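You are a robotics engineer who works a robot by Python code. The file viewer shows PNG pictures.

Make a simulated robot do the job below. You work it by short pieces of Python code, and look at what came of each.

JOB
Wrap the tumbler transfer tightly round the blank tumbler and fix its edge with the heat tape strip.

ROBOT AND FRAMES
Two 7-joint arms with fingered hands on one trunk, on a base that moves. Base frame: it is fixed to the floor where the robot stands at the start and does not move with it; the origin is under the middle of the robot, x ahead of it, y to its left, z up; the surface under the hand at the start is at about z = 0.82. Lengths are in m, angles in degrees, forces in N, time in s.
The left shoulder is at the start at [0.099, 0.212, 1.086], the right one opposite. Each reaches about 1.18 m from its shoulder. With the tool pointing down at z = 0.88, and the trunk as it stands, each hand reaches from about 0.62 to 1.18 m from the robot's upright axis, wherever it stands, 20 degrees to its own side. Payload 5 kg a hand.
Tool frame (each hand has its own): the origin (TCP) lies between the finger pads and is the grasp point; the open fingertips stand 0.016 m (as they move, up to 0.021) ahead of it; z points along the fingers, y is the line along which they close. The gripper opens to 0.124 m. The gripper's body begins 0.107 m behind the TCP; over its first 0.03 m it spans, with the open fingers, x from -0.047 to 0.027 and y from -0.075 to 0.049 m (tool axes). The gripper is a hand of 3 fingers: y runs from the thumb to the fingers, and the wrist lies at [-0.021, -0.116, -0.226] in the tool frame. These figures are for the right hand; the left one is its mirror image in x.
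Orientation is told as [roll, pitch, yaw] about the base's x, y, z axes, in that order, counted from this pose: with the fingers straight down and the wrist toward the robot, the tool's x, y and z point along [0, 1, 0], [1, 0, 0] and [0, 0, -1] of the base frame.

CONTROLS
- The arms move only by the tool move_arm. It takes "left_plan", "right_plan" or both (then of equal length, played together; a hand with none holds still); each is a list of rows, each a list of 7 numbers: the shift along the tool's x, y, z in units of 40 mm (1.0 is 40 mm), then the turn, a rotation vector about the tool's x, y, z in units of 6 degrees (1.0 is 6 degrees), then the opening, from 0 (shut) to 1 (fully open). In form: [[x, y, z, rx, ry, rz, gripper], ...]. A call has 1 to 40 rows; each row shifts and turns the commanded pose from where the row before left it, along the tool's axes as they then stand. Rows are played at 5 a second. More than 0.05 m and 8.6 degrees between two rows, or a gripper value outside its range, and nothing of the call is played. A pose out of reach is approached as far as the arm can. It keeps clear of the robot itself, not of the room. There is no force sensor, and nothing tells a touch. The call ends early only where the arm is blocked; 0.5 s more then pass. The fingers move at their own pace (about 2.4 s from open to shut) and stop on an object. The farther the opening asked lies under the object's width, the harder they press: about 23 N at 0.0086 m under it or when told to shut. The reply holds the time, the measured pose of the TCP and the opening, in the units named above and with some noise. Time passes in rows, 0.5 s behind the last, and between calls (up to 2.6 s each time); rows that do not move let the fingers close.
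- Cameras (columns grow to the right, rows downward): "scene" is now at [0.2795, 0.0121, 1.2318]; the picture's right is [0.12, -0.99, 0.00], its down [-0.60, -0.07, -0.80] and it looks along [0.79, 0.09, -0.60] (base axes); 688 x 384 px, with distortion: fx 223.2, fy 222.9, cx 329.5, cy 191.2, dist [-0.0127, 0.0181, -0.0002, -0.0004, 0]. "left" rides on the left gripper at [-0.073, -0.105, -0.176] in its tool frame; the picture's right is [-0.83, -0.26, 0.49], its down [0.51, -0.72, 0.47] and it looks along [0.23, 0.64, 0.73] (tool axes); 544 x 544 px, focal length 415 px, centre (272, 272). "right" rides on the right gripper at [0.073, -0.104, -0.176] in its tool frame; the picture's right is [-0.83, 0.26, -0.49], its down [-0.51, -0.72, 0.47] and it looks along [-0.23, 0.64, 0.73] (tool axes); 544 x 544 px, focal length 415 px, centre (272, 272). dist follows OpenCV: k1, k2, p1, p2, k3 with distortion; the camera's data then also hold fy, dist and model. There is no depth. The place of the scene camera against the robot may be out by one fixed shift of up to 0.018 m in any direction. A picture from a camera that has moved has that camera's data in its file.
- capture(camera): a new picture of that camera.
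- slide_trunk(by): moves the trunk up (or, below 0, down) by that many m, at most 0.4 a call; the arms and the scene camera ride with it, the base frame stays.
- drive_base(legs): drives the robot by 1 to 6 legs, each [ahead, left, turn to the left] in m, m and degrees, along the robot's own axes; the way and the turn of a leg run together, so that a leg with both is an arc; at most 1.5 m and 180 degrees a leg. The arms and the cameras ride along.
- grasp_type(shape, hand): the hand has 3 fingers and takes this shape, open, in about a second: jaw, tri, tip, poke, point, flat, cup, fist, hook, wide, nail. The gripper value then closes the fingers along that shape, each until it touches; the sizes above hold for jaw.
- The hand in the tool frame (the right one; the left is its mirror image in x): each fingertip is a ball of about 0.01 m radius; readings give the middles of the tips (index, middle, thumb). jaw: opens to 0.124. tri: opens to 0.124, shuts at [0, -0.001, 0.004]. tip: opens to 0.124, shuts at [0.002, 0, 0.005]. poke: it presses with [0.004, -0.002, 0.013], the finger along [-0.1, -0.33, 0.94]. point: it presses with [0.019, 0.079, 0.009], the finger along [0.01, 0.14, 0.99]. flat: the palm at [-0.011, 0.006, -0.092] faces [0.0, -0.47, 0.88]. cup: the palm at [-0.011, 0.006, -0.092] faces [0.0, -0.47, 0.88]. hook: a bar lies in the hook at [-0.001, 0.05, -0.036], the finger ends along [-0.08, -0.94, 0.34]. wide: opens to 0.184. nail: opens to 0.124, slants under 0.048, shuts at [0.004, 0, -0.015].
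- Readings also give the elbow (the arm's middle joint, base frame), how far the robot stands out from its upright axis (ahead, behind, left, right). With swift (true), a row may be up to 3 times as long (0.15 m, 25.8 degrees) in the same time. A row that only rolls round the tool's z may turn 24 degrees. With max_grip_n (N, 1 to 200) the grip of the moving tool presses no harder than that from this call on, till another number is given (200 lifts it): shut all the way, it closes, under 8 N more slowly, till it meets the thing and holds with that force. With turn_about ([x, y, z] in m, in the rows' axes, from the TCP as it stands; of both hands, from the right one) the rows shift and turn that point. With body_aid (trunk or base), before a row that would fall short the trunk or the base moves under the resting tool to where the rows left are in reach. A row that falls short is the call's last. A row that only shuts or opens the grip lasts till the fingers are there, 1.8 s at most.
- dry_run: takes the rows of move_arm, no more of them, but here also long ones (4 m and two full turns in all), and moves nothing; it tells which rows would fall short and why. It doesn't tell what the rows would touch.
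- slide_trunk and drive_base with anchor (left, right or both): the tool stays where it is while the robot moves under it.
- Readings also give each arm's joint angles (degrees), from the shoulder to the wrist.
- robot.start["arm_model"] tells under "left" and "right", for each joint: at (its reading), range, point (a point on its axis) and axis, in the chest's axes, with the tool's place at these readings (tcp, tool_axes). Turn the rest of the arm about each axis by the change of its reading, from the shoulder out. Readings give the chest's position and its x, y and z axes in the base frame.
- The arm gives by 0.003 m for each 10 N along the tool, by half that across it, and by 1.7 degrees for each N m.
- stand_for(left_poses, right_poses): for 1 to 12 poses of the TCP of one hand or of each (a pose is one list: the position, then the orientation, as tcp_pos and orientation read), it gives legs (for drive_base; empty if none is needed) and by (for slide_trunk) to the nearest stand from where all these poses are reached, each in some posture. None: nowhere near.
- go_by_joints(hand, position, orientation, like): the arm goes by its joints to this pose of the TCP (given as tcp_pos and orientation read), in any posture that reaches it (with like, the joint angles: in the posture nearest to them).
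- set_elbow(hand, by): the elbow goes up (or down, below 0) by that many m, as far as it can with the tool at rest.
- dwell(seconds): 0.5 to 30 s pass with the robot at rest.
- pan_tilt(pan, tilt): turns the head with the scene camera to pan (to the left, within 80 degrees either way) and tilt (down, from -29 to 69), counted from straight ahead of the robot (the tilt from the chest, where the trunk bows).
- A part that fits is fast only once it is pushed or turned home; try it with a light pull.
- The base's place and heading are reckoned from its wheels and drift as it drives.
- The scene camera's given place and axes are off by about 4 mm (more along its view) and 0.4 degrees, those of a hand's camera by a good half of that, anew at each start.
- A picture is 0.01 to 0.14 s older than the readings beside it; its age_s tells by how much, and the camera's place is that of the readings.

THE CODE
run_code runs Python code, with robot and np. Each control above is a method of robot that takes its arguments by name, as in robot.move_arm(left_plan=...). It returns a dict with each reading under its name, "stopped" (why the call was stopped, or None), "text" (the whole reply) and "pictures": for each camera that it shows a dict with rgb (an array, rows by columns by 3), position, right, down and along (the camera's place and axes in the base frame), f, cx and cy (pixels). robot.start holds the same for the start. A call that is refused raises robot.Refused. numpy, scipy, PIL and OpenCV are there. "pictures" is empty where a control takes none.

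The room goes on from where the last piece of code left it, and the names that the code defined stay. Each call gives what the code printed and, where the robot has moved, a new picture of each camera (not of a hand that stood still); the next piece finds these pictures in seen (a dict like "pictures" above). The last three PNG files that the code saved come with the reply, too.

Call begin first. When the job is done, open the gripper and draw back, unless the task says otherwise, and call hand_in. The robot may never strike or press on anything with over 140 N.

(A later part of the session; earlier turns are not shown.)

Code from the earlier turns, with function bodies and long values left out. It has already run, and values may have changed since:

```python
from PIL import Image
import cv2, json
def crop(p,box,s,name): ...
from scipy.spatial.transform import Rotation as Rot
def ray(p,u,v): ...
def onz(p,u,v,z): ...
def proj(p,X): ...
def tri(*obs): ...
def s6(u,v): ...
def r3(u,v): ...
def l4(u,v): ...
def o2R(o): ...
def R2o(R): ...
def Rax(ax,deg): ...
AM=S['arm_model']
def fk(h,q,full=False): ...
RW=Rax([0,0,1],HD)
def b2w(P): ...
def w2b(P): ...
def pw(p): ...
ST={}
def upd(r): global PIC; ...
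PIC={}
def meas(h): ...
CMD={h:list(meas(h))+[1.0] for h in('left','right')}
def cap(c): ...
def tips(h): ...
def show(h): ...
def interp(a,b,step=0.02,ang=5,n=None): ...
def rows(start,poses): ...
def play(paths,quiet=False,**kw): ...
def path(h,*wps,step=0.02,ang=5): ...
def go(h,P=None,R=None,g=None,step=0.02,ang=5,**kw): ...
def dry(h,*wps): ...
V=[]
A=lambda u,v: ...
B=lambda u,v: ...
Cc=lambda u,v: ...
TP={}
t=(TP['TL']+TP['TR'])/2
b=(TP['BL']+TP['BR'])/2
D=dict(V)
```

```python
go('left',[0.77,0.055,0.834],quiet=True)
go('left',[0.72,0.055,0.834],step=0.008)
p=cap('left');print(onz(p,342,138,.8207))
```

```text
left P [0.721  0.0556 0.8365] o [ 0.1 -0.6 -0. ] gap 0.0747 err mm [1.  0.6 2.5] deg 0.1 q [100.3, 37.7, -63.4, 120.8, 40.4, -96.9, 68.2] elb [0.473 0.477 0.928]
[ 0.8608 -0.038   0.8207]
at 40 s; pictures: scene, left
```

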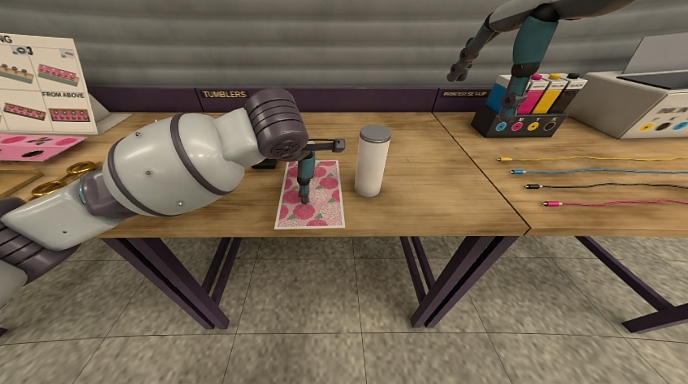

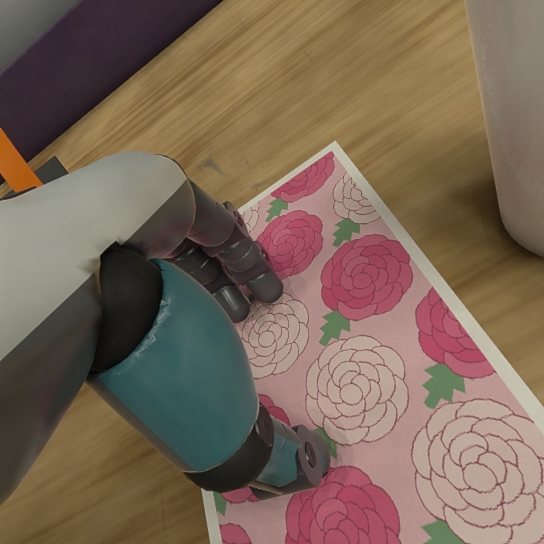

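```python
go('left',[0.66,0.055,0.834],step=0.008)
CAM={'left':(np.array([-0.073,-0.105,-0.176]),np.array([-0.83,-0.26,0.49]),np.array([0.51,-0.72,0.47]),np.array([0.23,0.64,0.73])),
'right':(np.array([0.073,-0.104,-0.176]),np.array([-0.83,0.26,-0.49]),np.array([-0.51,-0.72,0.47]),np.array([-0.23,0.64,0.73]))}
def vcam(h,P,R):
    if np.ndim(R)==1:R=o2R(R)
    c,r_,d,a=CAM[h];return dict(position=np.array(P)+R@c,right=R@r_,down=R@d,along=R@a,f=415.2,cx=272,cy=272)
def chest(): return b2w(ST['chest position']),RW.T@np.array(ST['chest axes']).T
from scipy.optimize import least_squares
def ik(h,P,R,q0=None,w=0.002,dz=0):
    if np.ndim(R)==1:R=o2R(R)
    cp,C=chest();cp=cp+[0,0,dz];q0=np.array(ST[h+'_joint angles'] if q0 is None else q0,float);rg=np.array(AM[h]['range'])
    def f(q):
        p,r_=fk(h,q);return np.r_[(cp+C@p-P)*100,Rot.from_matrix((C@r_).T@R).as_rotvec()*20,(q-q0)*w]
    s=least_squares(f,np.clip(q0,rg[:,0]+2.1,rg[:,1]-2.1),bounds=(rg[:,0]+2,rg[:,1]-2))
    e=f(s.x);pts=np.array([cp+C@x for x in fk(h,s.x,True)[2]])
    return s.x.round(0),round(np.linalg.norm(e[:3])*10,1),round(np.degrees(np.linalg.norm(e[3:6])/20),1),pts
for P,o in(([0.62,-0.22,0.88],[0,-30,45]),([0.56,-0.15,0.86],[0,-50,45]),([0.54,-0.12,0.88],[0,-40,30])):
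    v=vcam('right',P,o);print(v['position'],proj(v,[[0.59,-0.04,0.82],[0.53,-0.04,0.82],[0.53,0.12,0.82],[0.56,-0.04,0.77]]).round(0).tolist(),ik('right',np.array(P),o))
```

```text
left P [0.6619 0.0535 0.836 ] o [ 0.1 -0.6 -0. ] gap 0.078 err mm [ 1.9 -1.5  2. ] deg 0.1 q [98.9, 39.3, -63.5, 129.2, 40.4, -101.4, 73.0] elb [0.462 0.487 0.919]
[ 0.4425 -0.2943  0.9804] [[50.0, 235.0], [-52.0, 219.0], [-98.0, 102.0], [-22.0, 286.0]] (array([ 101.,   86.,  -75.,  134., -107.,   18., -170.]), np.float64(0.0), np.float64(0.0), array([[ 0.1019, -0.1293,  1.0857],
       [ 0.1013, -0.213 ,  1.0857],
       [ 0.1095, -0.3562,  1.0815],
       [ 0.1643, -0.6881,  1.0656],
       [ 0.2845, -0.6078,  1.0468],
       [ 0.4844, -0.3857,  1.0174],
       [ 0.5202, -0.3499,  0.9959]]))
[ 0.3658 -0.241   0.8935] [[150.0, 329.0], [79.0, 311.0], [-21.0, 213.0], [77.0, 387.0]] (array([  22.,   65.,   -5.,  142., -134.,   10., -167.]), np.float64(1.1), np.float64(0.4), array([[ 0.1019, -0.1293,  1.0857],
       [ 0.1013, -0.213 ,  1.0857],
       [ 0.0854, -0.3432,  1.0275],
       [ 0.0825, -0.6459,  0.8799],
       [ 0.2013, -0.5615,  0.8788],
       [ 0.4023, -0.3414,  0.915 ],
       [ 0.441 , -0.3023,  0.9123]]))
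[ 0.3365 -0.1532  0.948 ] [[161.0, 345.0], [101.0, 359.0], [-57.0, 210.0], [96.0, 412.0]] (array([  50.,   75.,  -32.,  142., -162.,   17., -124.]), np.float64(44.9), np.float64(14.6), array([[ 0.1019, -0.1293,  1.0857],
       [ 0.1013, -0.213 ,  1.0857],
       [ 0.109 , -0.352 ,  1.0509],
       [ 0.161 , -0.6717,  0.9587],
       [ 0.2653, -0.5706,  0.9461],
       [ 0.4274, -0.3179,  0.9485],
       [ 0.4661, -0.28  ,  0.9386]]))
at 42 s; pictures: scene, left
```

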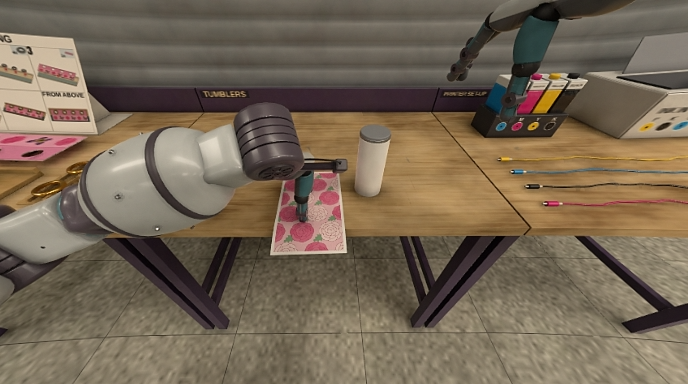

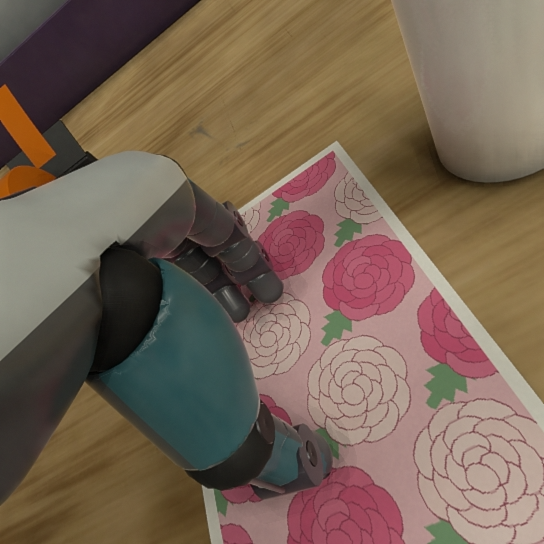

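```python
sc=cap('scene');print(onz(sc,271,254,.8207),onz(sc,347,253,.8207))
crop(sc,(250,200,370,270),8,'a.png')
dry('right',([0.64,-0.27,1.0],[0,-25,25]),([0.60,-0.19,0.885],[0,-35,40]))
for P,o in(([0.60,-0.19,0.885],[0,-35,40]),([0.62,-0.20,0.885],[20,-35,40]),([0.62,-0.20,0.885],[-20,-35,40])):
    v=vcam('right',P,o);print(v['position'],proj(v,[[0.59,-0.04,0.82],[0.53,-0.04,0.82],[0.53,0.12,0.82],[0.56,-0.04,0.77]]).round(0).tolist(),ik('right',np.array(P),o)[:3])
```

```text
[0.5337 0.1173 0.8207] [ 0.535  -0.0389  0.8207]
every row is in reach
right fingertips at the last pose, as now bent (base frame): [[0.584, -0.017, 0.923], [0.594, -0.04, 0.923], [0.477, -0.069, 0.843]]
[ 0.4105 -0.2537  0.9695] [[65.0, 282.0], [-34.0, 275.0], [-115.0, 142.0], [-12.0, 340.0]] (array([  89.,   86.,  -66.,  141., -151.,   19., -128.]), np.float64(0.0), np.float64(0.0))
[ 0.4657 -0.3185  0.9813] [[80.0, 326.0], [-15.0, 333.0], [-52.0, 245.0], [26.0, 390.0]] (array([ 164.,   81., -145.,  132.,  -93.,    0., -170.]), np.float64(9.1), np.float64(6.9))
[ 0.4103 -0.2079  0.9404] [[-10.0, 199.0], [-143.0, 162.0], [-278.0, -78.0], [-134.0, 251.0]] (array([  64.,   78.,  -39.,  142., -162.,   34., -134.]), np.float64(18.2), np.float64(4.9))
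at 42 s; pictures: scene, a.png
```

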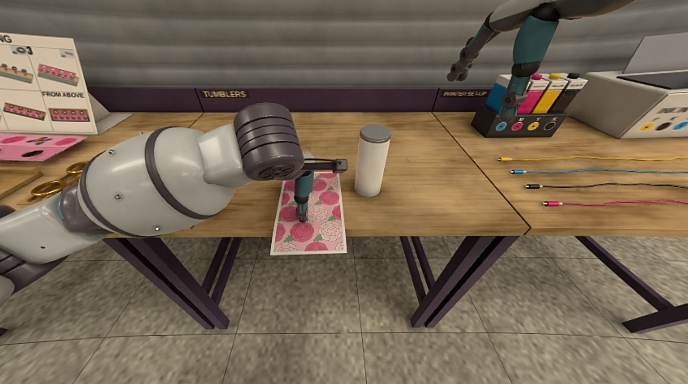

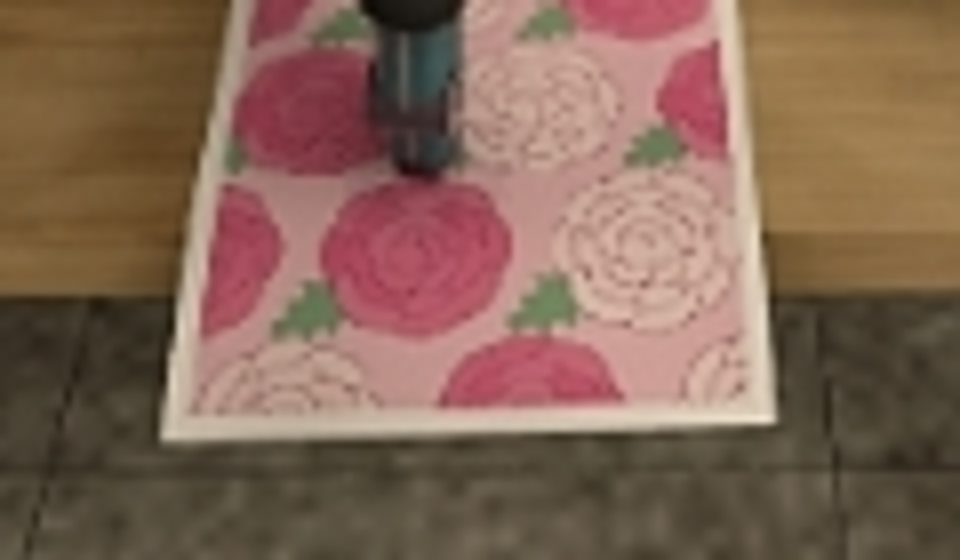

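```python
print(onz(sc,255,200+236/8,.82),onz(sc,365,200+234/8,.82))
play({'right':path('right',([0.64,-0.28,1.0],[0,-25,25]),step=0.025)})
V.append(('r2',cap('right')))
play({'right':path('right',([0.60,-0.21,0.90],[0,-30,40]),step=0.02)})
V.append(('r3',cap('right')))
D=dict(V);Image.fromarray(D['r2']['rgb']).resize((1088,1088),Image.BICUBIC).save('a.png')
```

```text
[0.5978 0.1657 0.82  ] [ 0.5968 -0.0838  0.82  ]
right P [ 0.6408 -0.2809  1.0008] o [  0.  -25.2  24.8] gap 0.1238 err mm [ 0.8 -0.9  0.8] deg 0.3 q [100.9, 87.6, -53.5, 136.3, -114.0, 43.0, -144.3] elb [ 0.155 -0.688  1.084]
right P [ 0.5993 -0.2116  0.9004] o [ -0.3 -29.8  39.8] gap 0.1238 err mm [-0.7 -1.6  0.4] deg 0.5 q [89.4, 87.6, -60.6, 140.0, -126.7, 22.8, -147.2] elb [ 0.148 -0.69   1.071]
at 46 s; pictures: scene, right, left, a.png
```

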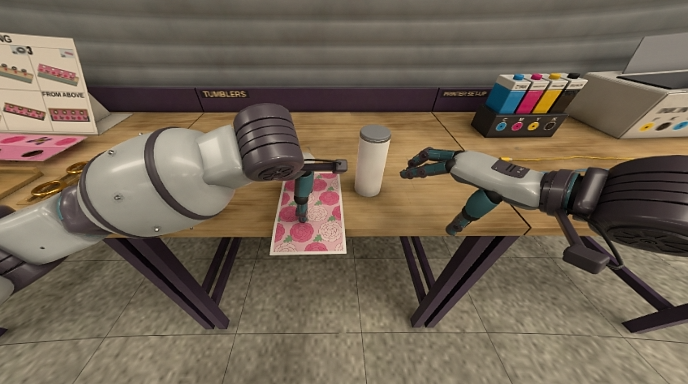

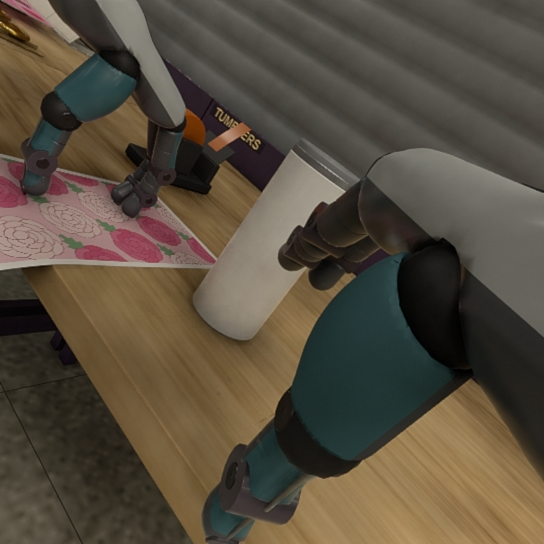

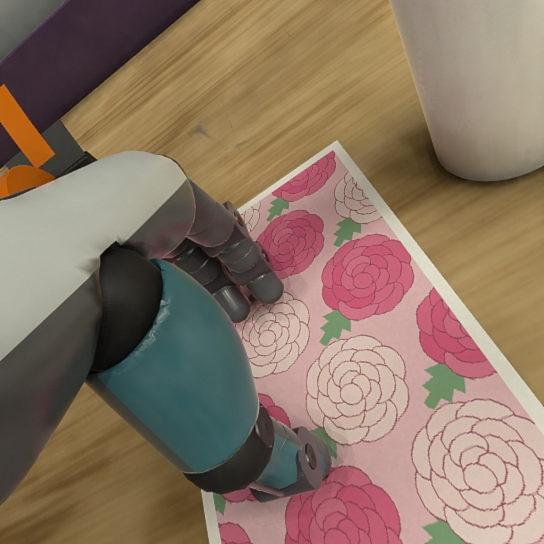

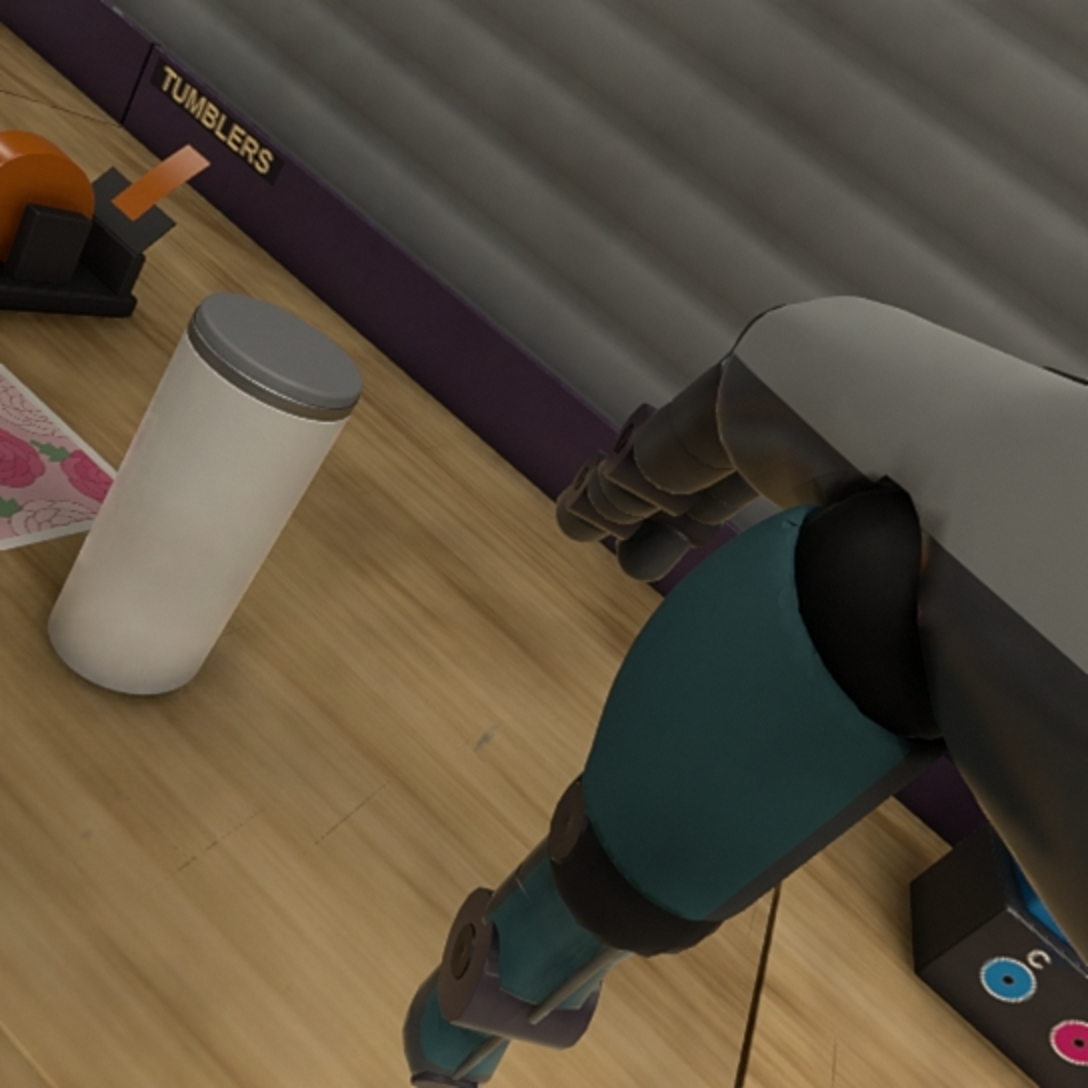

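```python
def linedist(p,u,v,c,a):
    o,d=ray(p,u,v);n=np.cross(d,a);n/=np.linalg.norm(n);return abs((o-c)@n)
sil=[(D['r2'],u/2,v/2) for u,v in((170,368),(100,508),(60,592),(330,448),(270,550),(205,662))]+[(D['r3'],u,v) for u,v in((280,168),(205,280),(296,282),(262,326))]+[(D['r0'],u,v) for u,v in((190,300),(152,343),(240,350),(200,378))]
s=least_squares(lambda x:[linedist(p,u,v,np.r_[x[:2],0.9],np.array([0,0,1.]))-x[2] for p,u,v in sil],[0.715,-0.107,0.037]);print(s.x,s.fun)
print('lid',tri((D['r2'],280/2,344/2),(D['r0'],235,299.5)))
print('edge',onz(D['r3'],52,268,.82),onz(D['r3'],200,494,.82),onz(D['r2'],0,1022/2,.82))
def overlay(p,curves,box=None,s=2,name='a.png'):
    if box is None: box=(0,0,p['rgb'].shape[1],p['rgb'].shape[0])
    im=np.array(Image.fromarray(p['rgb']).crop(box).resize((int((box[2]-box[0])*s),int((box[3]-box[1])*s)),Image.BICUBIC))
    cols=[(0,255,0),(255,0,0),(0,120,255),(255,255,0),(0,255,255)]
    for i,c in enumerate(curves):
        for u,v in proj(p,c):
            if abs(u)<5000 and abs(v)<5000: cv2.circle(im,(int(round((u-box[0])*s-.5)),int(round((v-box[1])*s-.5))),1 if len(c)>6 else 3,cols[i%5],-1)
    Image.fromarray(im).save(name)
def circ(c,a,r,n=72):
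    a=np.array(a,float);a/=np.linalg.norm(a);u=np.cross(a,[0,0,1.] if abs(a[2])<.9 else [1.,0,0]);u/=np.linalg.norm(u);w=np.cross(u,a)
    t=np.linspace(0,2*np.pi,n,endpoint=False);return np.array(c)+r*(np.outer(np.cos(t),w)+np.outer(np.sin(t),u))
x=s.x
overlay(D['r2'],[circ([x[0],x[1],z],[0,0,1],x[2]) for z in(0.82,0.985,1.0)],(0,120,220,370),4,'a.png')
overlay(D['r3'],[circ([x[0],x[1],z],[0,0,1],x[2]) for z in(0.82,0.985,1.0)],(160,120,380,370),4,'b.png')
crop(D['r3'],(0,130,230,300),5,'c.png')
```

```text
[ 0.7243 -0.11    0.0333] [-0.0005  0.0009  0.0012  0.0006  0.0006  0.001   0.0003  0.0004 -0.0001 -0.0004 -0.0021  0.      0.0001 -0.0021]
lid (array([ 0.7246, -0.1075,  0.9884]), [0.0001, 0.0001])
edge [ 0.5909 -0.0421  0.82  ] [ 0.5881 -0.2302  0.82  ] [ 0.5923 -0.2188  0.82  ]
at 46 s; pictures: a.png, b.png, c.png
```

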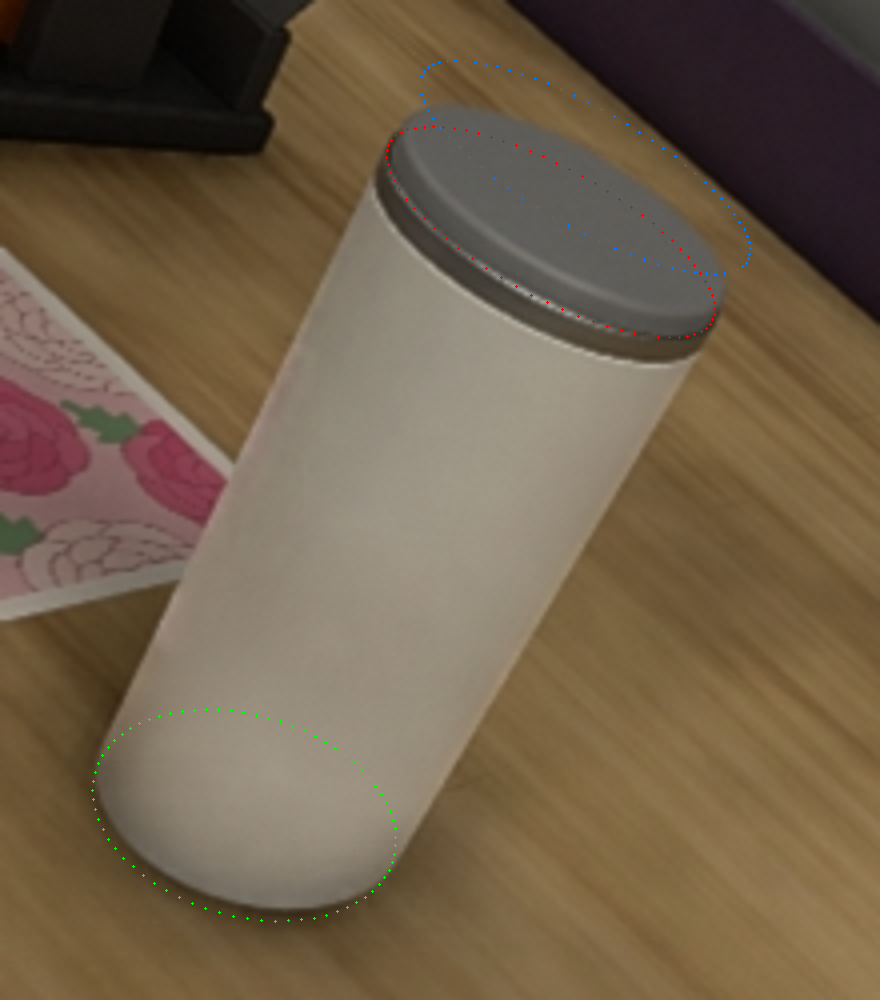

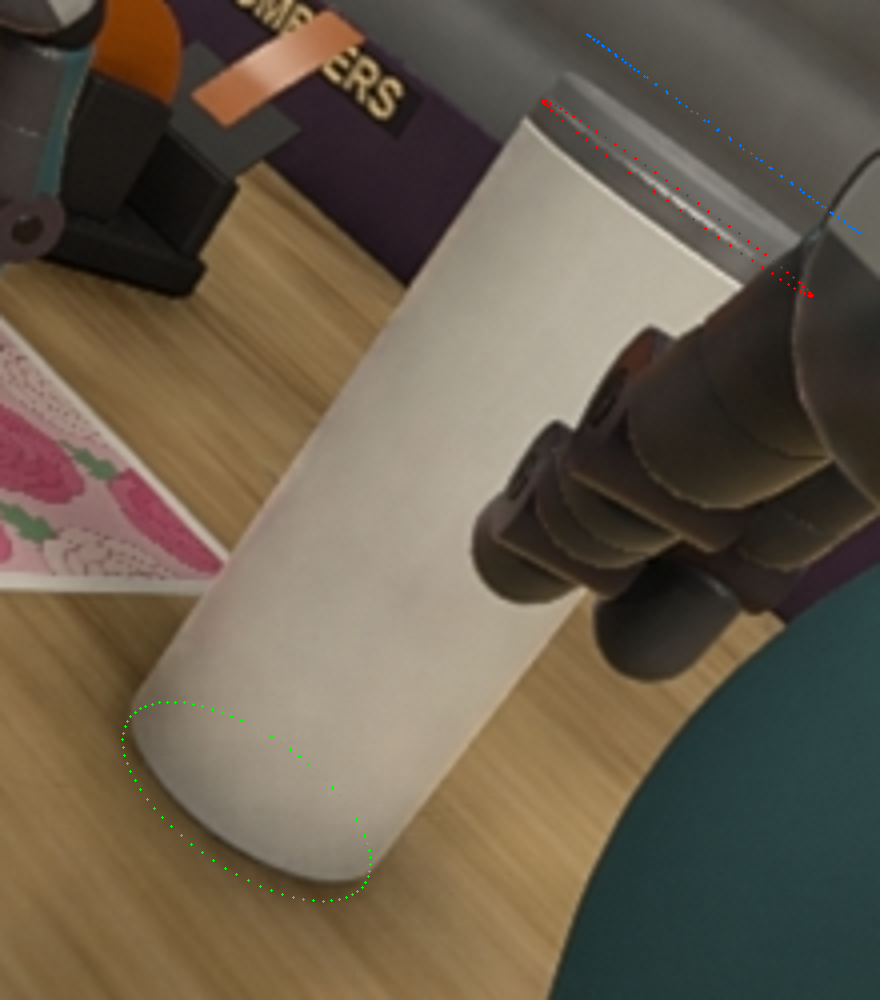

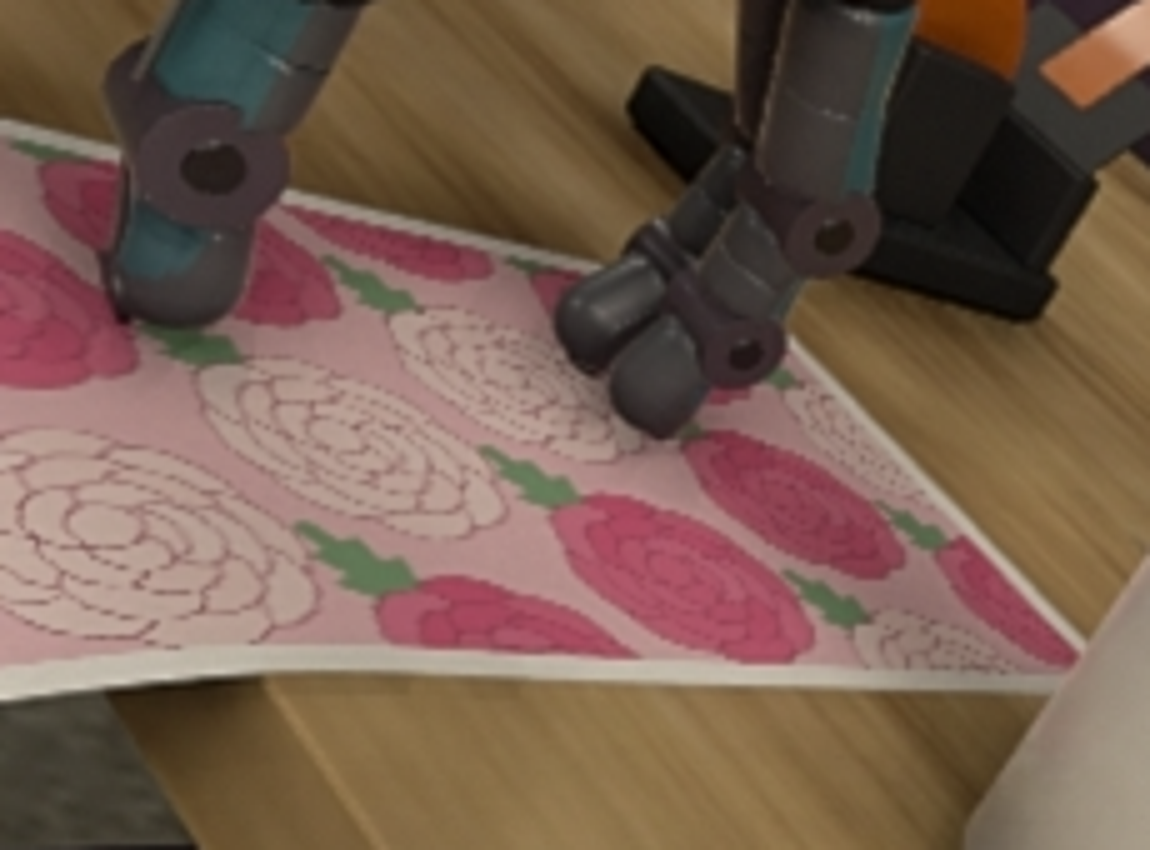

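```python
TUM0=np.array([0.7245,-0.108])
go('right',[0.62,-0.27,0.97],[0,-25,30],quiet=True)
dry('left',([0.665,0.085,0.834],[0,-0.7,-45]),([0.652,0.105,0.834],[0,-0.7,-90]))
play({'left':path('left',([0.665,0.085,0.834],[0,-0.7,-45]),step=0.008,ang=3)})
crop(cap('scene'),(220,150,400,280),5,'a.png')
```

```text
every row is in reach
left fingertips at the last pose, as now bent (base frame): [[0.652, 0.175, 0.829], [0.675, 0.166, 0.829], [0.69, 0.262, 0.83]]
left P [0.6642 0.0829 0.837 ] o [  0.   -0.4 -44.7] gap 0.0756 err mm [-0.8 -2.1  3. ] deg 0.4 q [98.6, 51.2, -60.8, 124.3, 65.2, -70.7, 23.6] elb [0.402 0.564 0.951]
at 51 s; pictures: scene, right, left, a.png
```

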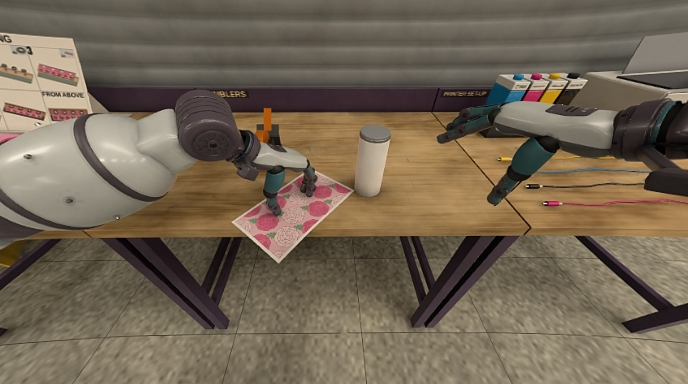

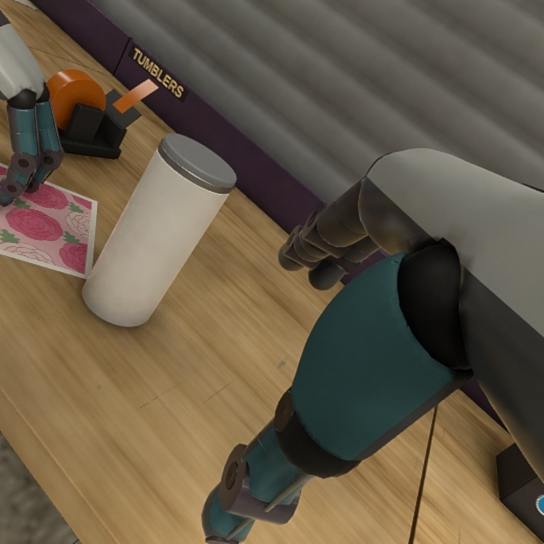

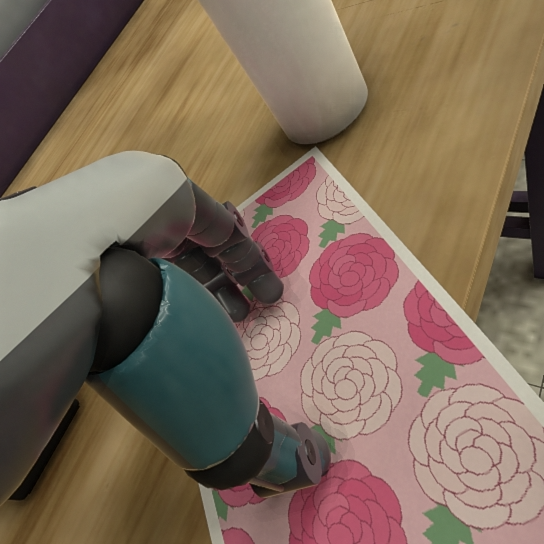

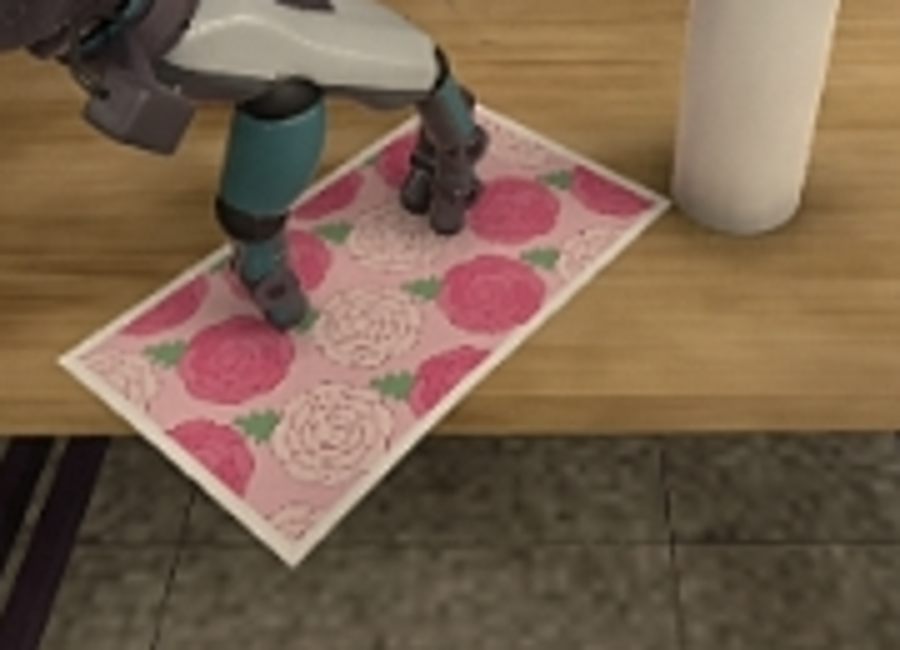

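```python
sc=PIC['scene'];c=[onz(sc,220+u/5,150+v/5,.8207) for u,v in((58,360),(295,568),(670,203),(445,85))];print(np.array(c),[np.linalg.norm(c[i]-c[i-1]) for i in range(4)])
play({'left':path('left',([0.665,0.11,0.834],[0,-0.7,-45]),([0.652,0.115,0.834],[0,-0.7,-90]),step=0.008,ang=3)})
crop(cap('scene'),(220,150,400,280),5,'a.png')
```

```text
[[ 0.6196  0.225   0.8207]
 [ 0.5118  0.097   0.8207]
 [ 0.7276 -0.0707  0.8207]
 [ 0.837   0.0574  0.8207]] [np.float64(0.2745475906196372), np.float64(0.16738252691991318), np.float64(0.27334250784539665), np.float64(0.16853051770382863)]
left P [0.6525 0.1138 0.8369] o [  0.   -0.4 -89.9] gap 0.0743 err mm [ 0.5 -1.2  2.9] deg 0.3 q [98.8, 51.5, -59.0, 112.5, 99.1, -73.3, -35.0] elb [0.4   0.566 0.958]
at 55 s; pictures: scene, left, a.png
```

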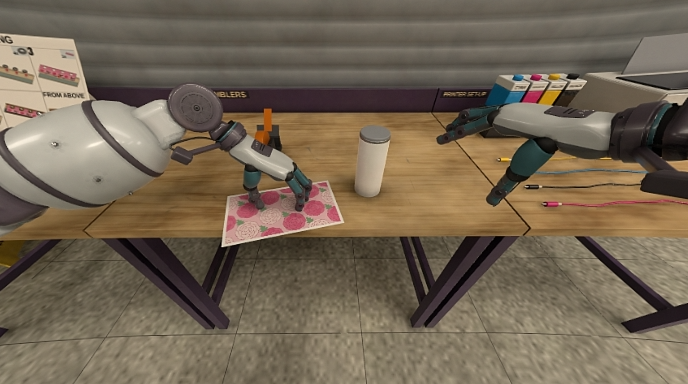

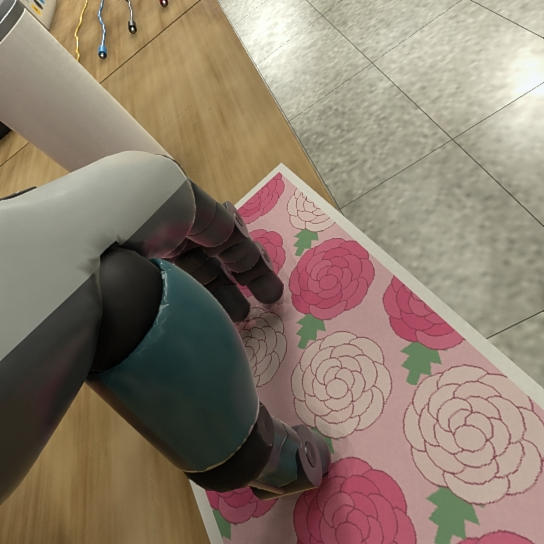

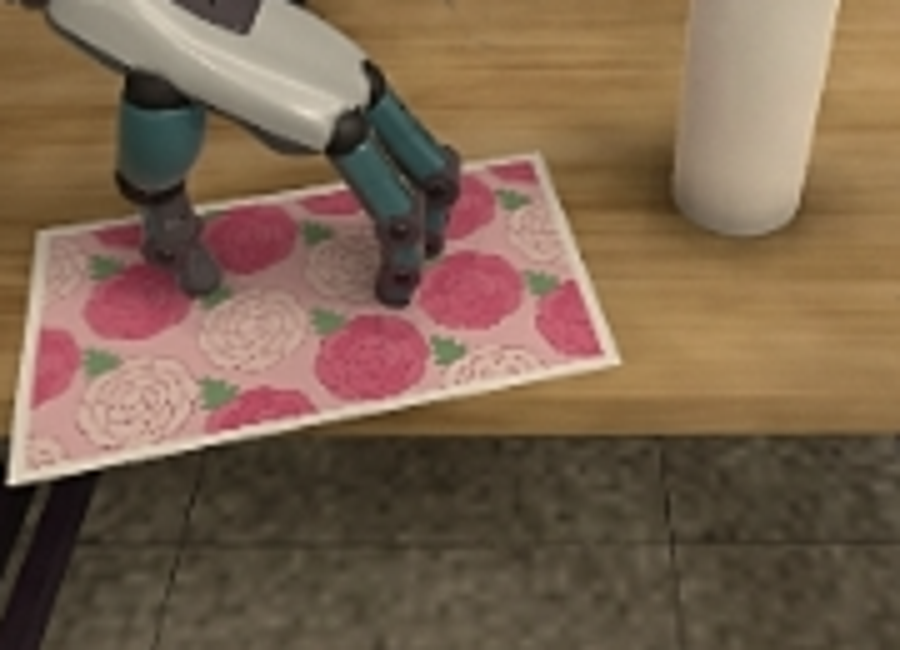

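```python
sc=PIC['scene'];c=np.array([onz(sc,220+u/5,150+v/5,.8207) for u,v in((36,232),(8,485),(621,363),(540,152))]);print(c,c.mean(0),np.degrees(np.arctan2(*(c[2]-c[1])[:2]*[1,-1])))
le=PIC['left'];print(onz(le,281.5,163,.8207),onz(le,544,397,.8207),onz(le,235,205,.8207),'edge',onz(le,205,0,.82),onz(le,290,125,.82),onz(le,214,0,.82))
print(tips('left'))
go('left',[0.645,0.115,0.834],[0,-0.4,-102],step=0.004,ang=2)
crop(cap('scene'),(200,150,380,280),5,'a.png')
```

```text
[[ 0.7088  0.266   0.8207]
 [ 0.552   0.2257  0.8207]
 [ 0.6172 -0.038   0.8207]
 [ 0.7737 -0.0004  0.8207]] [0.6629 0.1133 0.8207] 13.890349563121939
[0.8765 0.008  0.8207] [ 0.6587 -0.0429  0.8207] [0.8658 0.0541 0.8207] edge [1.286  0.0031 0.82  ] [ 0.9126 -0.0115  0.82  ] [ 1.2619 -0.0076  0.82  ]
[[0.6452 0.0683 0.8321]
 [0.6689 0.0673 0.8315]
 [0.6529 0.1619 0.8325]]
left P [0.6447 0.114  0.8356] o [   0.1   -0.3 -102.1] gap 0.0747 err mm [-0.3 -1.   1.6] deg 0.2 q [99.1, 49.3, -58.6, 110.1, 103.9, -79.1, -46.4] elb [0.415 0.551 0.951]
at 57 s; pictures: scene, left, a.png
```

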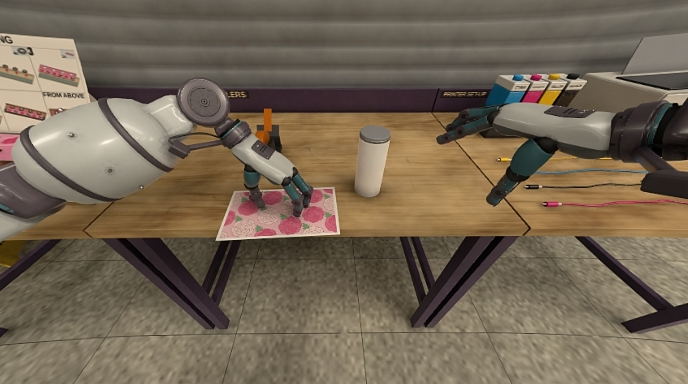

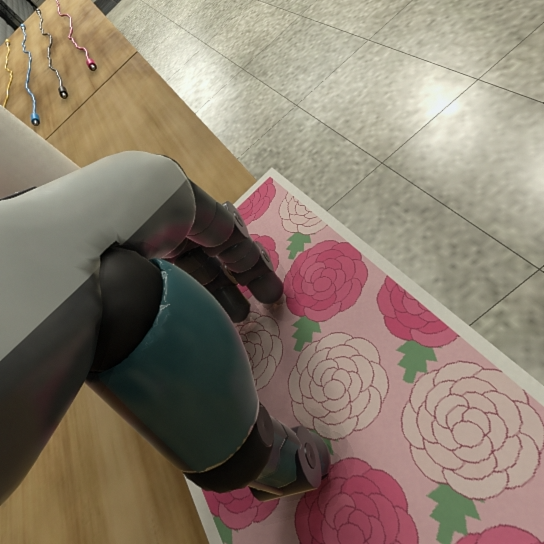

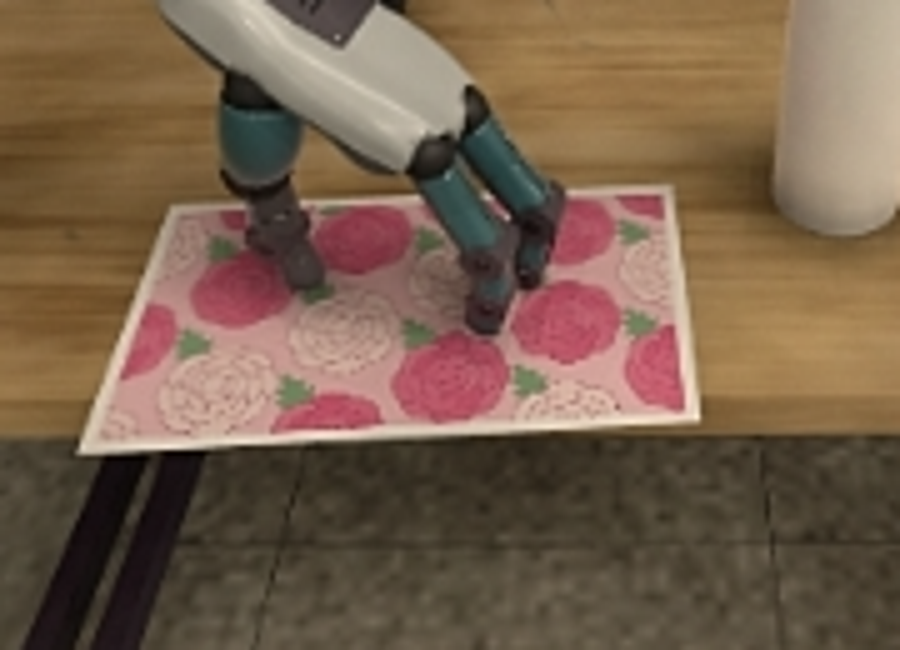

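```python
sc=PIC['scene'];c=np.array([onz(sc,200+u/5,150+v/5,.8207) for u,v in((170,205),(79,455),(701,421),(672,185))]);print(c,c.mean(0),np.degrees(np.arctan2(*(c[2]-c[1])[:2]*[1,-1])))
le=cap('left');print(onz(le,272,167.5,.8207),onz(le,544,386,.8207),'edge',onz(le,100,8,.82),onz(le,225,148,.82))
go('left',[0.630,0.115,0.834],[0,-0.4,-105.5],step=0.003,ang=1)
crop(cap('scene'),(200,150,380,280),5,'a.png')
```

```text
[[ 0.73    0.2549  0.8207]
 [ 0.5673  0.2438  0.8207]
 [ 0.5837 -0.027   0.8207]
 [ 0.7447 -0.0178  0.8207]] [0.6564 0.1135 0.8207] 3.4816935425211932
[ 0.575  -0.0291  0.8207] [0.5604 0.1932 0.8207] edge [ 0.5933 -0.8435  0.82  ] [ 0.5917 -0.0964  0.82  ]
left P [0.6311 0.1147 0.836 ] o [   0.3   -0.4 -105.3] gap 0.0736 err mm [ 1.1 -0.3  2. ] deg 0.4 q [98.6, 49.7, -58.3, 111.4, 105.0, -80.1, -48.5] elb [0.411 0.552 0.95 ]
at 58 s; pictures: scene, left, a.png
```

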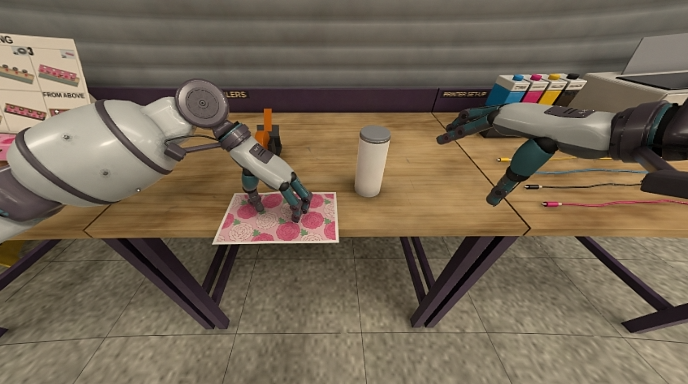

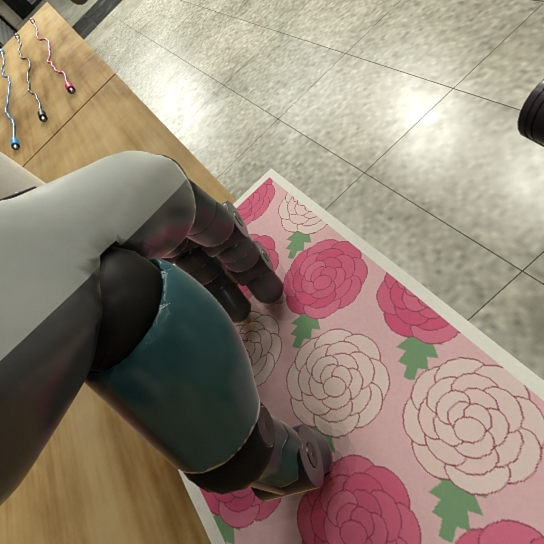

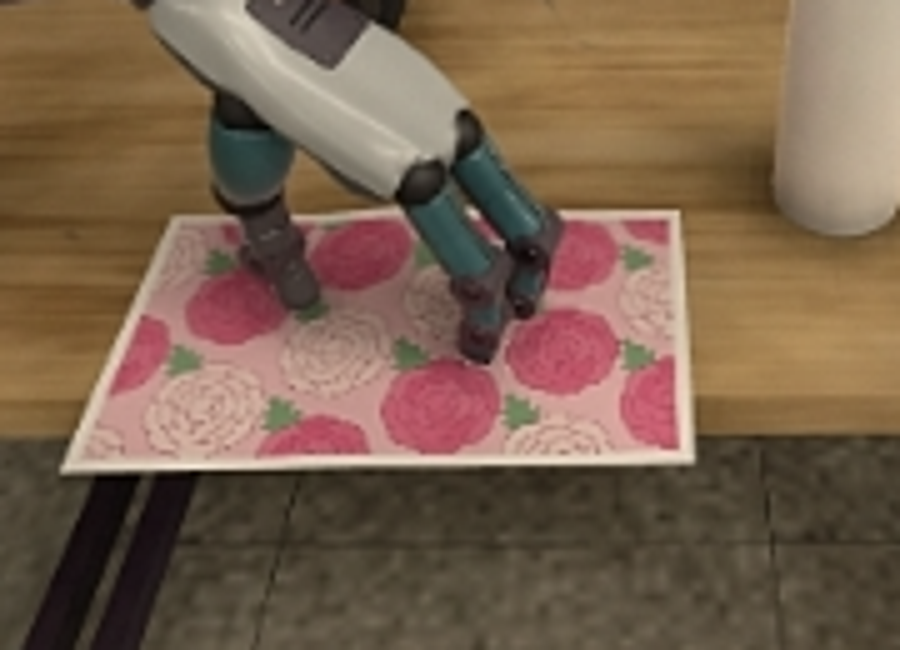

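```python
play({'left':path('left',([0.631,0.115,0.85]),step=0.005)},quiet=True)
play({'left':path('left',([0.66,0.25,0.98],[0,-10,-50],1.0),step=0.02)})
def RZY(z,y):
    z=np.array(z,float);z/=np.linalg.norm(z);y=np.array(y,float);y=y-z*(y@z);y/=np.linalg.norm(y);return np.stack([np.cross(y,z),y,z],1)
rng=np.random.default_rng(0)
def iks(h,P,R,n=12,dz=0):
    out=[];rg=np.array(AM[h]['range'])
    for i in range(n):
        q0=np.array(ST[h+'_joint angles']) if i==0 else np.array([70,50,-40,100,0,0,0])+rng.uniform(-1,1,7)*[50,30,50,30,150,90,160]
        q,e,a,pts=ik(h,P,R,q0,dz=dz)
        if e<1 and a<0.5:
            m=np.min(np.r_[q-rg[:,0],rg[:,1]-q]);out.append((m,q,pts[3]))
    out.sort(key=lambda x:-x[0]);return out
sg={'left':1,'right':-1}
for dx in(0.1,0.18):
  print('dx',dx)
  for h in('left','right'):
    s_=sg[h];R=RZY([1,0,0],[0,-s_*.707,-.707]);tipT=np.array([-s_*0.019,0.079,0])
    for tp in([0.575,s_*0.10,0.805],[0.63,s_*0.015,0.90]):
        o=iks(h,np.array(tp)+[dx,0,0]-R@tipT,R,8);print(h,tp,[(m,q.tolist(),e.round(2).tolist()) for m,q,e in o[:2]])
```

```text
Traceback (most recent call last):
  File "code23", line 2, in <module>
    play({'left':path('left',([0.631,0.115,0.85]),step=0.005)},quiet=True)
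                 ~~~~^^^^^^^^^^^^^^^^^^^^^^^^^^^^^^^^^^^^^^^^
  File "code6", line 55, in path
    b=[a[0] if w[0] is None else np.array(w[0],float),a[1] if w[1] is None else (np.array(w[1]) if np.ndim(w[1])==2 else o2R(w[1])),a[2] if w[2] is None else w[2]]
                                                                                                                         ~~~^^^^^^
  File "code3", line 5, in o2R
    def o2R(o): return Rot.from_euler('xyz',o,degrees=True).as_matrix()@R0
                       ~~~~~~~~~~~~~~^^^^^^^^^^^^^^^^^^^^^^
ValueError: Expected `angles` to be at most 2-dimensional with width equal to number of axes specified, got () for shape
at 58 s; pictures: none, as the robot has not moved
```

```python
go('left',[0.631,0.115,0.85],step=0.005,quiet=True)
go('left',[0.66,0.25,0.98],[0,-10,-50],1.0)
def RZY(z,y):
    z=np.array(z,float);z/=np.linalg.norm(z);y=np.array(y,float);y=y-z*(y@z);y/=np.linalg.norm(y);return np.stack([np.cross(y,z),y,z],1)
rng=np.random.default_rng(0)
def iks(h,P,R,n=12,dz=0):
    out=[];rg=np.array(AM[h]['range'])
    for i in range(n):
        q0=np.array(ST[h+'_joint angles']) if i==0 else np.array([70,50,-40,100,0,0,0])+rng.uniform(-1,1,7)*[50,30,50,30,150,90,160]
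        q,e,a,pts=ik(h,P,R,q0,dz=dz)
        if e<1 and a<0.5:
            m=np.min(np.r_[q-rg[:,0],rg[:,1]-q]);out.append((m,q,pts[3]))
    out.sort(key=lambda x:-x[0]);return out
sg={'left':1,'right':-1}
for dx in(0.1,0.18):
  print('dx',dx)
  for h in('left',):
    s_=sg[h];R=RZY([1,0,0],[0,-s_*.707,-.707]);tipT=np.array([-s_*0.019,0.079,0])
    for tp in([0.575,s_*0.10,0.805],[0.63,s_*0.015,0.90]):
        o=iks(h,np.array(tp)+[dx,0,0]-R@tipT,R,8);print(h,tp,[(m,q.tolist(),e.round(2).tolist()) for m,q,e in o[:3]])
```

```text
left P [0.6609 0.2484 0.9795] o [ -0.3 -10.  -50. ] gap 0.1219 err mm [ 0.9 -1.6 -0.5] deg 0.3 q [101.1, 73.0, -48.3, 121.4, 96.1, -61.8, -3.5] elb [0.267 0.659 1.037]
dx 0.1
left [0.575, 0.1, 0.805] []
left [0.63, 0.015, 0.9] [(np.float64(8.0), [110.0, 51.0, -76.0, 136.0, 28.0, -64.0, -63.0], [0.43, 0.56, 1.0]), (np.float64(8.0), [80.0, 37.0, -41.0, 136.0, 28.0, -77.0, -88.0], [0.4, 0.48, 0.82]), (np.float64(8.0), [77.0, 34.0, -38.0, 136.0, 27.0, -79.0, -92.0], [0.4, 0.46, 0.79])]
dx 0.18
left [0.575, 0.1, 0.805] [(np.float64(12.0), [96.0, 61.0, -73.0, 132.0, 20.0, -48.0, -67.0], [0.34, 0.61, 0.96]), (np.float64(12.0), [90.0, 60.0, -66.0, 132.0, 22.0, -50.0, -71.0], [0.33, 0.61, 0.94]), (np.float64(12.0), [56.0, 35.0, -22.0, 132.0, 30.0, -66.0, -109.0], [0.28, 0.47, 0.72])]
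left [0.63, 0.015, 0.9] [(np.float64(19.0), [112.0, 48.0, -77.0, 125.0, 31.0, -57.0, -67.0], [0.44, 0.54, 1.01]), (np.float64(19.0), [111.0, 48.0, -75.0, 125.0, 31.0, -58.0, -69.0], [0.44, 0.54, 1.0]), (np.float64(19.0), [84.0, 35.0, -42.0, 125.0, 30.0, -71.0, -93.0], [0.42, 0.46, 0.83])]
at 62 s; pictures: scene, left
```

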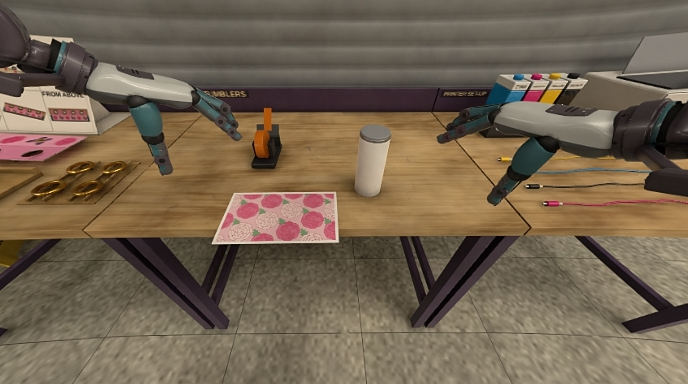

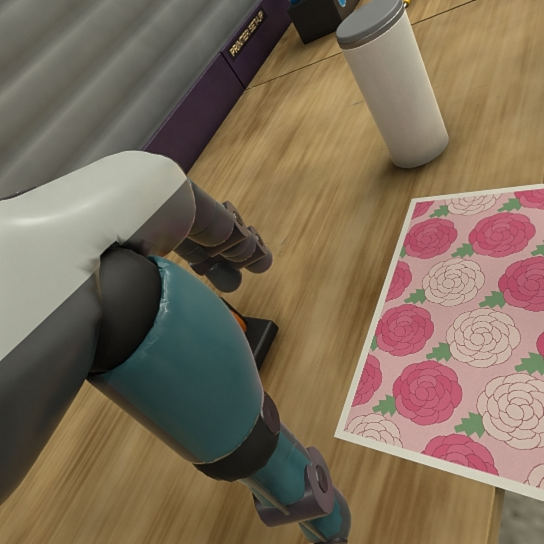

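```python
def Rwipe(h,yaw=30,roll=45,pit=0):
    s_=sg[h];R=RZY([1,0,0],[0,-s_*np.cos(np.radians(roll)),-np.sin(np.radians(roll))]);return Rax([0,0,1],-s_*yaw)@Rax([0,1,0],pit)@R
def rep(n,h,P,R,k=2):
    o=iks(h,np.array(P),R,6);print(n,[(int(m),q.astype(int).tolist(),e.round(2).tolist()) for m,q,e in o[:k]])
for dx in(0.11,):
    h='left';tipT=np.array([-0.019,0.079,0])
    for yaw,roll in((30,45),(40,45),(30,70),(30,20)):
        R=Rwipe(h,yaw,roll)
        for tp in([0.575,0.10,0.805],[0.63,0.0,0.90]): rep(f'{yaw} {roll} {tp}',h,np.array(tp)+[dx,0,0]-R@tipT,R,1)
    rep('tape side',h,[0.96+dx,0.09,0.937],RZY([0,-1,0],[0.79,0,-0.62]))
    rep('tape top',h,[0.96+dx,0.09,0.937],o2R([0,10,0]))
    rep('tum H','right',[0.724+dx,-0.21,0.91],RZY([1,0,0],[0,-1,0]))
    rep('tum H2','right',[0.724+dx,-0.21,0.91],RZY([1,0,0],[0,1,0]))
    rep('tum V','right',[0.645+dx,0.0,0.854],RZY([0,0,-1],[0,1,0]))
    rep('tum H45','right',[0.724+dx,-0.21,0.91],RZY([1,1,0],[1,-1,0]))
    rep('tum H45b','right',[0.724+dx,-0.21,0.91],RZY([1,1,0],[-1,1,0]))
```

```text
30 45 [0.575, 0.1, 0.805] [(15, [89, 71, -64, 129, 81, -25, -135], [0.27, 0.65, 0.99])]
30 45 [0.63, 0.0, 0.9] [(20, [105, 56, -68, 124, 72, -36, -116], [0.39, 0.59, 0.99])]
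40 45 [0.575, 0.1, 0.805] [(21, [58, 52, -20, 123, -88, 55, 21], [0.25, 0.58, 0.81])]
40 45 [0.63, 0.0, 0.9] [(26, [94, 52, -52, 118, 90, -45, -142], [0.39, 0.57, 0.93])]
30 70 [0.575, 0.1, 0.805] [(8, [103, 67, -77, 136, 47, -42, -117], [0.31, 0.64, 1.01])]
30 70 [0.63, 0.0, 0.9] [(15, [118, 51, -79, 129, 54, -52, -112], [0.43, 0.56, 1.04])]
30 20 [0.575, 0.1, 0.805] [(24, [116, 73, -102, 120, 3, 16, -37], [0.28, 0.66, 1.05])]
30 20 [0.63, 0.0, 0.9] [(26, [80, 52, -43, 118, 94, -33, -130], [0.34, 0.57, 0.88])]
tape side [(45, [106, 25, -51, 47, 112, -54, 60], [0.53, 0.39, 0.95]), (45, [109, 27, -59, 47, -60, 51, -122], [0.53, 0.4, 0.97])]
tape top [(32, [128, 10, -74, 34, 66, -76, 24], [0.58, 0.25, 1.11]), (32, [130, 10, -84, 34, 75, -73, 25], [0.58, 0.26, 1.12])]
tum H [(2, [143, 27, -138, 115, -162, 111, 46], [0.53, -0.41, 1.19]), (2, [109, 41, -95, 115, -15, -112, -170], [0.46, -0.5, 0.97])]
tum H2 [(27, [56, 43, -18, 117, 59, -25, -96], [0.25, -0.53, 0.76]), (27, [107, 67, -87, 117, -48, -17, 36], [0.31, -0.64, 1.01])]
tum V [(46, [115, 35, -74, 94, 102, -69, -36], [0.51, -0.46, 1.01]), (29, [118, 35, -80, 94, -75, 65, 143], [0.51, -0.46, 1.04])]
tum H45 [(23, [49, 0, 9, 118, 25, -45, 69], [0.24, -0.22, 0.63]), (10, [85, 62, -67, 118, 154, 45, 5], [0.3, -0.62, 0.93])]
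tum H45b [(56, [98, 59, -68, 88, -11, 57, -4], [0.34, -0.61, 0.97]), (52, [78, 51, -36, 88, -35, 63, 12], [0.33, -0.57, 0.87])]
at 62 s; pictures: none, as the robot has not moved
```

```python
r=upd(robot.drive_base(legs=[[-0.11,0.095,0]]));print(r['stopped'],r['robot x, y, heading'])
for h in CMD: CMD[h][0],CMD[h][1]=meas(h);show(h)
upd(robot.pan_tilt(pan=0,tilt=42))
```

```text
None [-0.0442, 0.4507, -19.1]
left P [0.5565 0.3408 0.9805] o [ -0.2 -10.2 -50.4] gap 0.1171 err mm [0. 0. 0.] deg 0.0 q [101.1, 73.1, -48.3, 121.4, 96.2, -61.8, -3.7] elb [0.165 0.751 1.037]
right P [ 0.5127 -0.1793  0.973 ] o [ -0.2 -25.1  29.6] gap 0.1238 err mm [0. 0. 0.] deg 0.0 q [95.4, 90.2, -52.8, 137.9, -112.0, 36.4, -149.4] elb [ 0.024 -0.597  1.091]
at 65 s; pictures: scene, right, left
```

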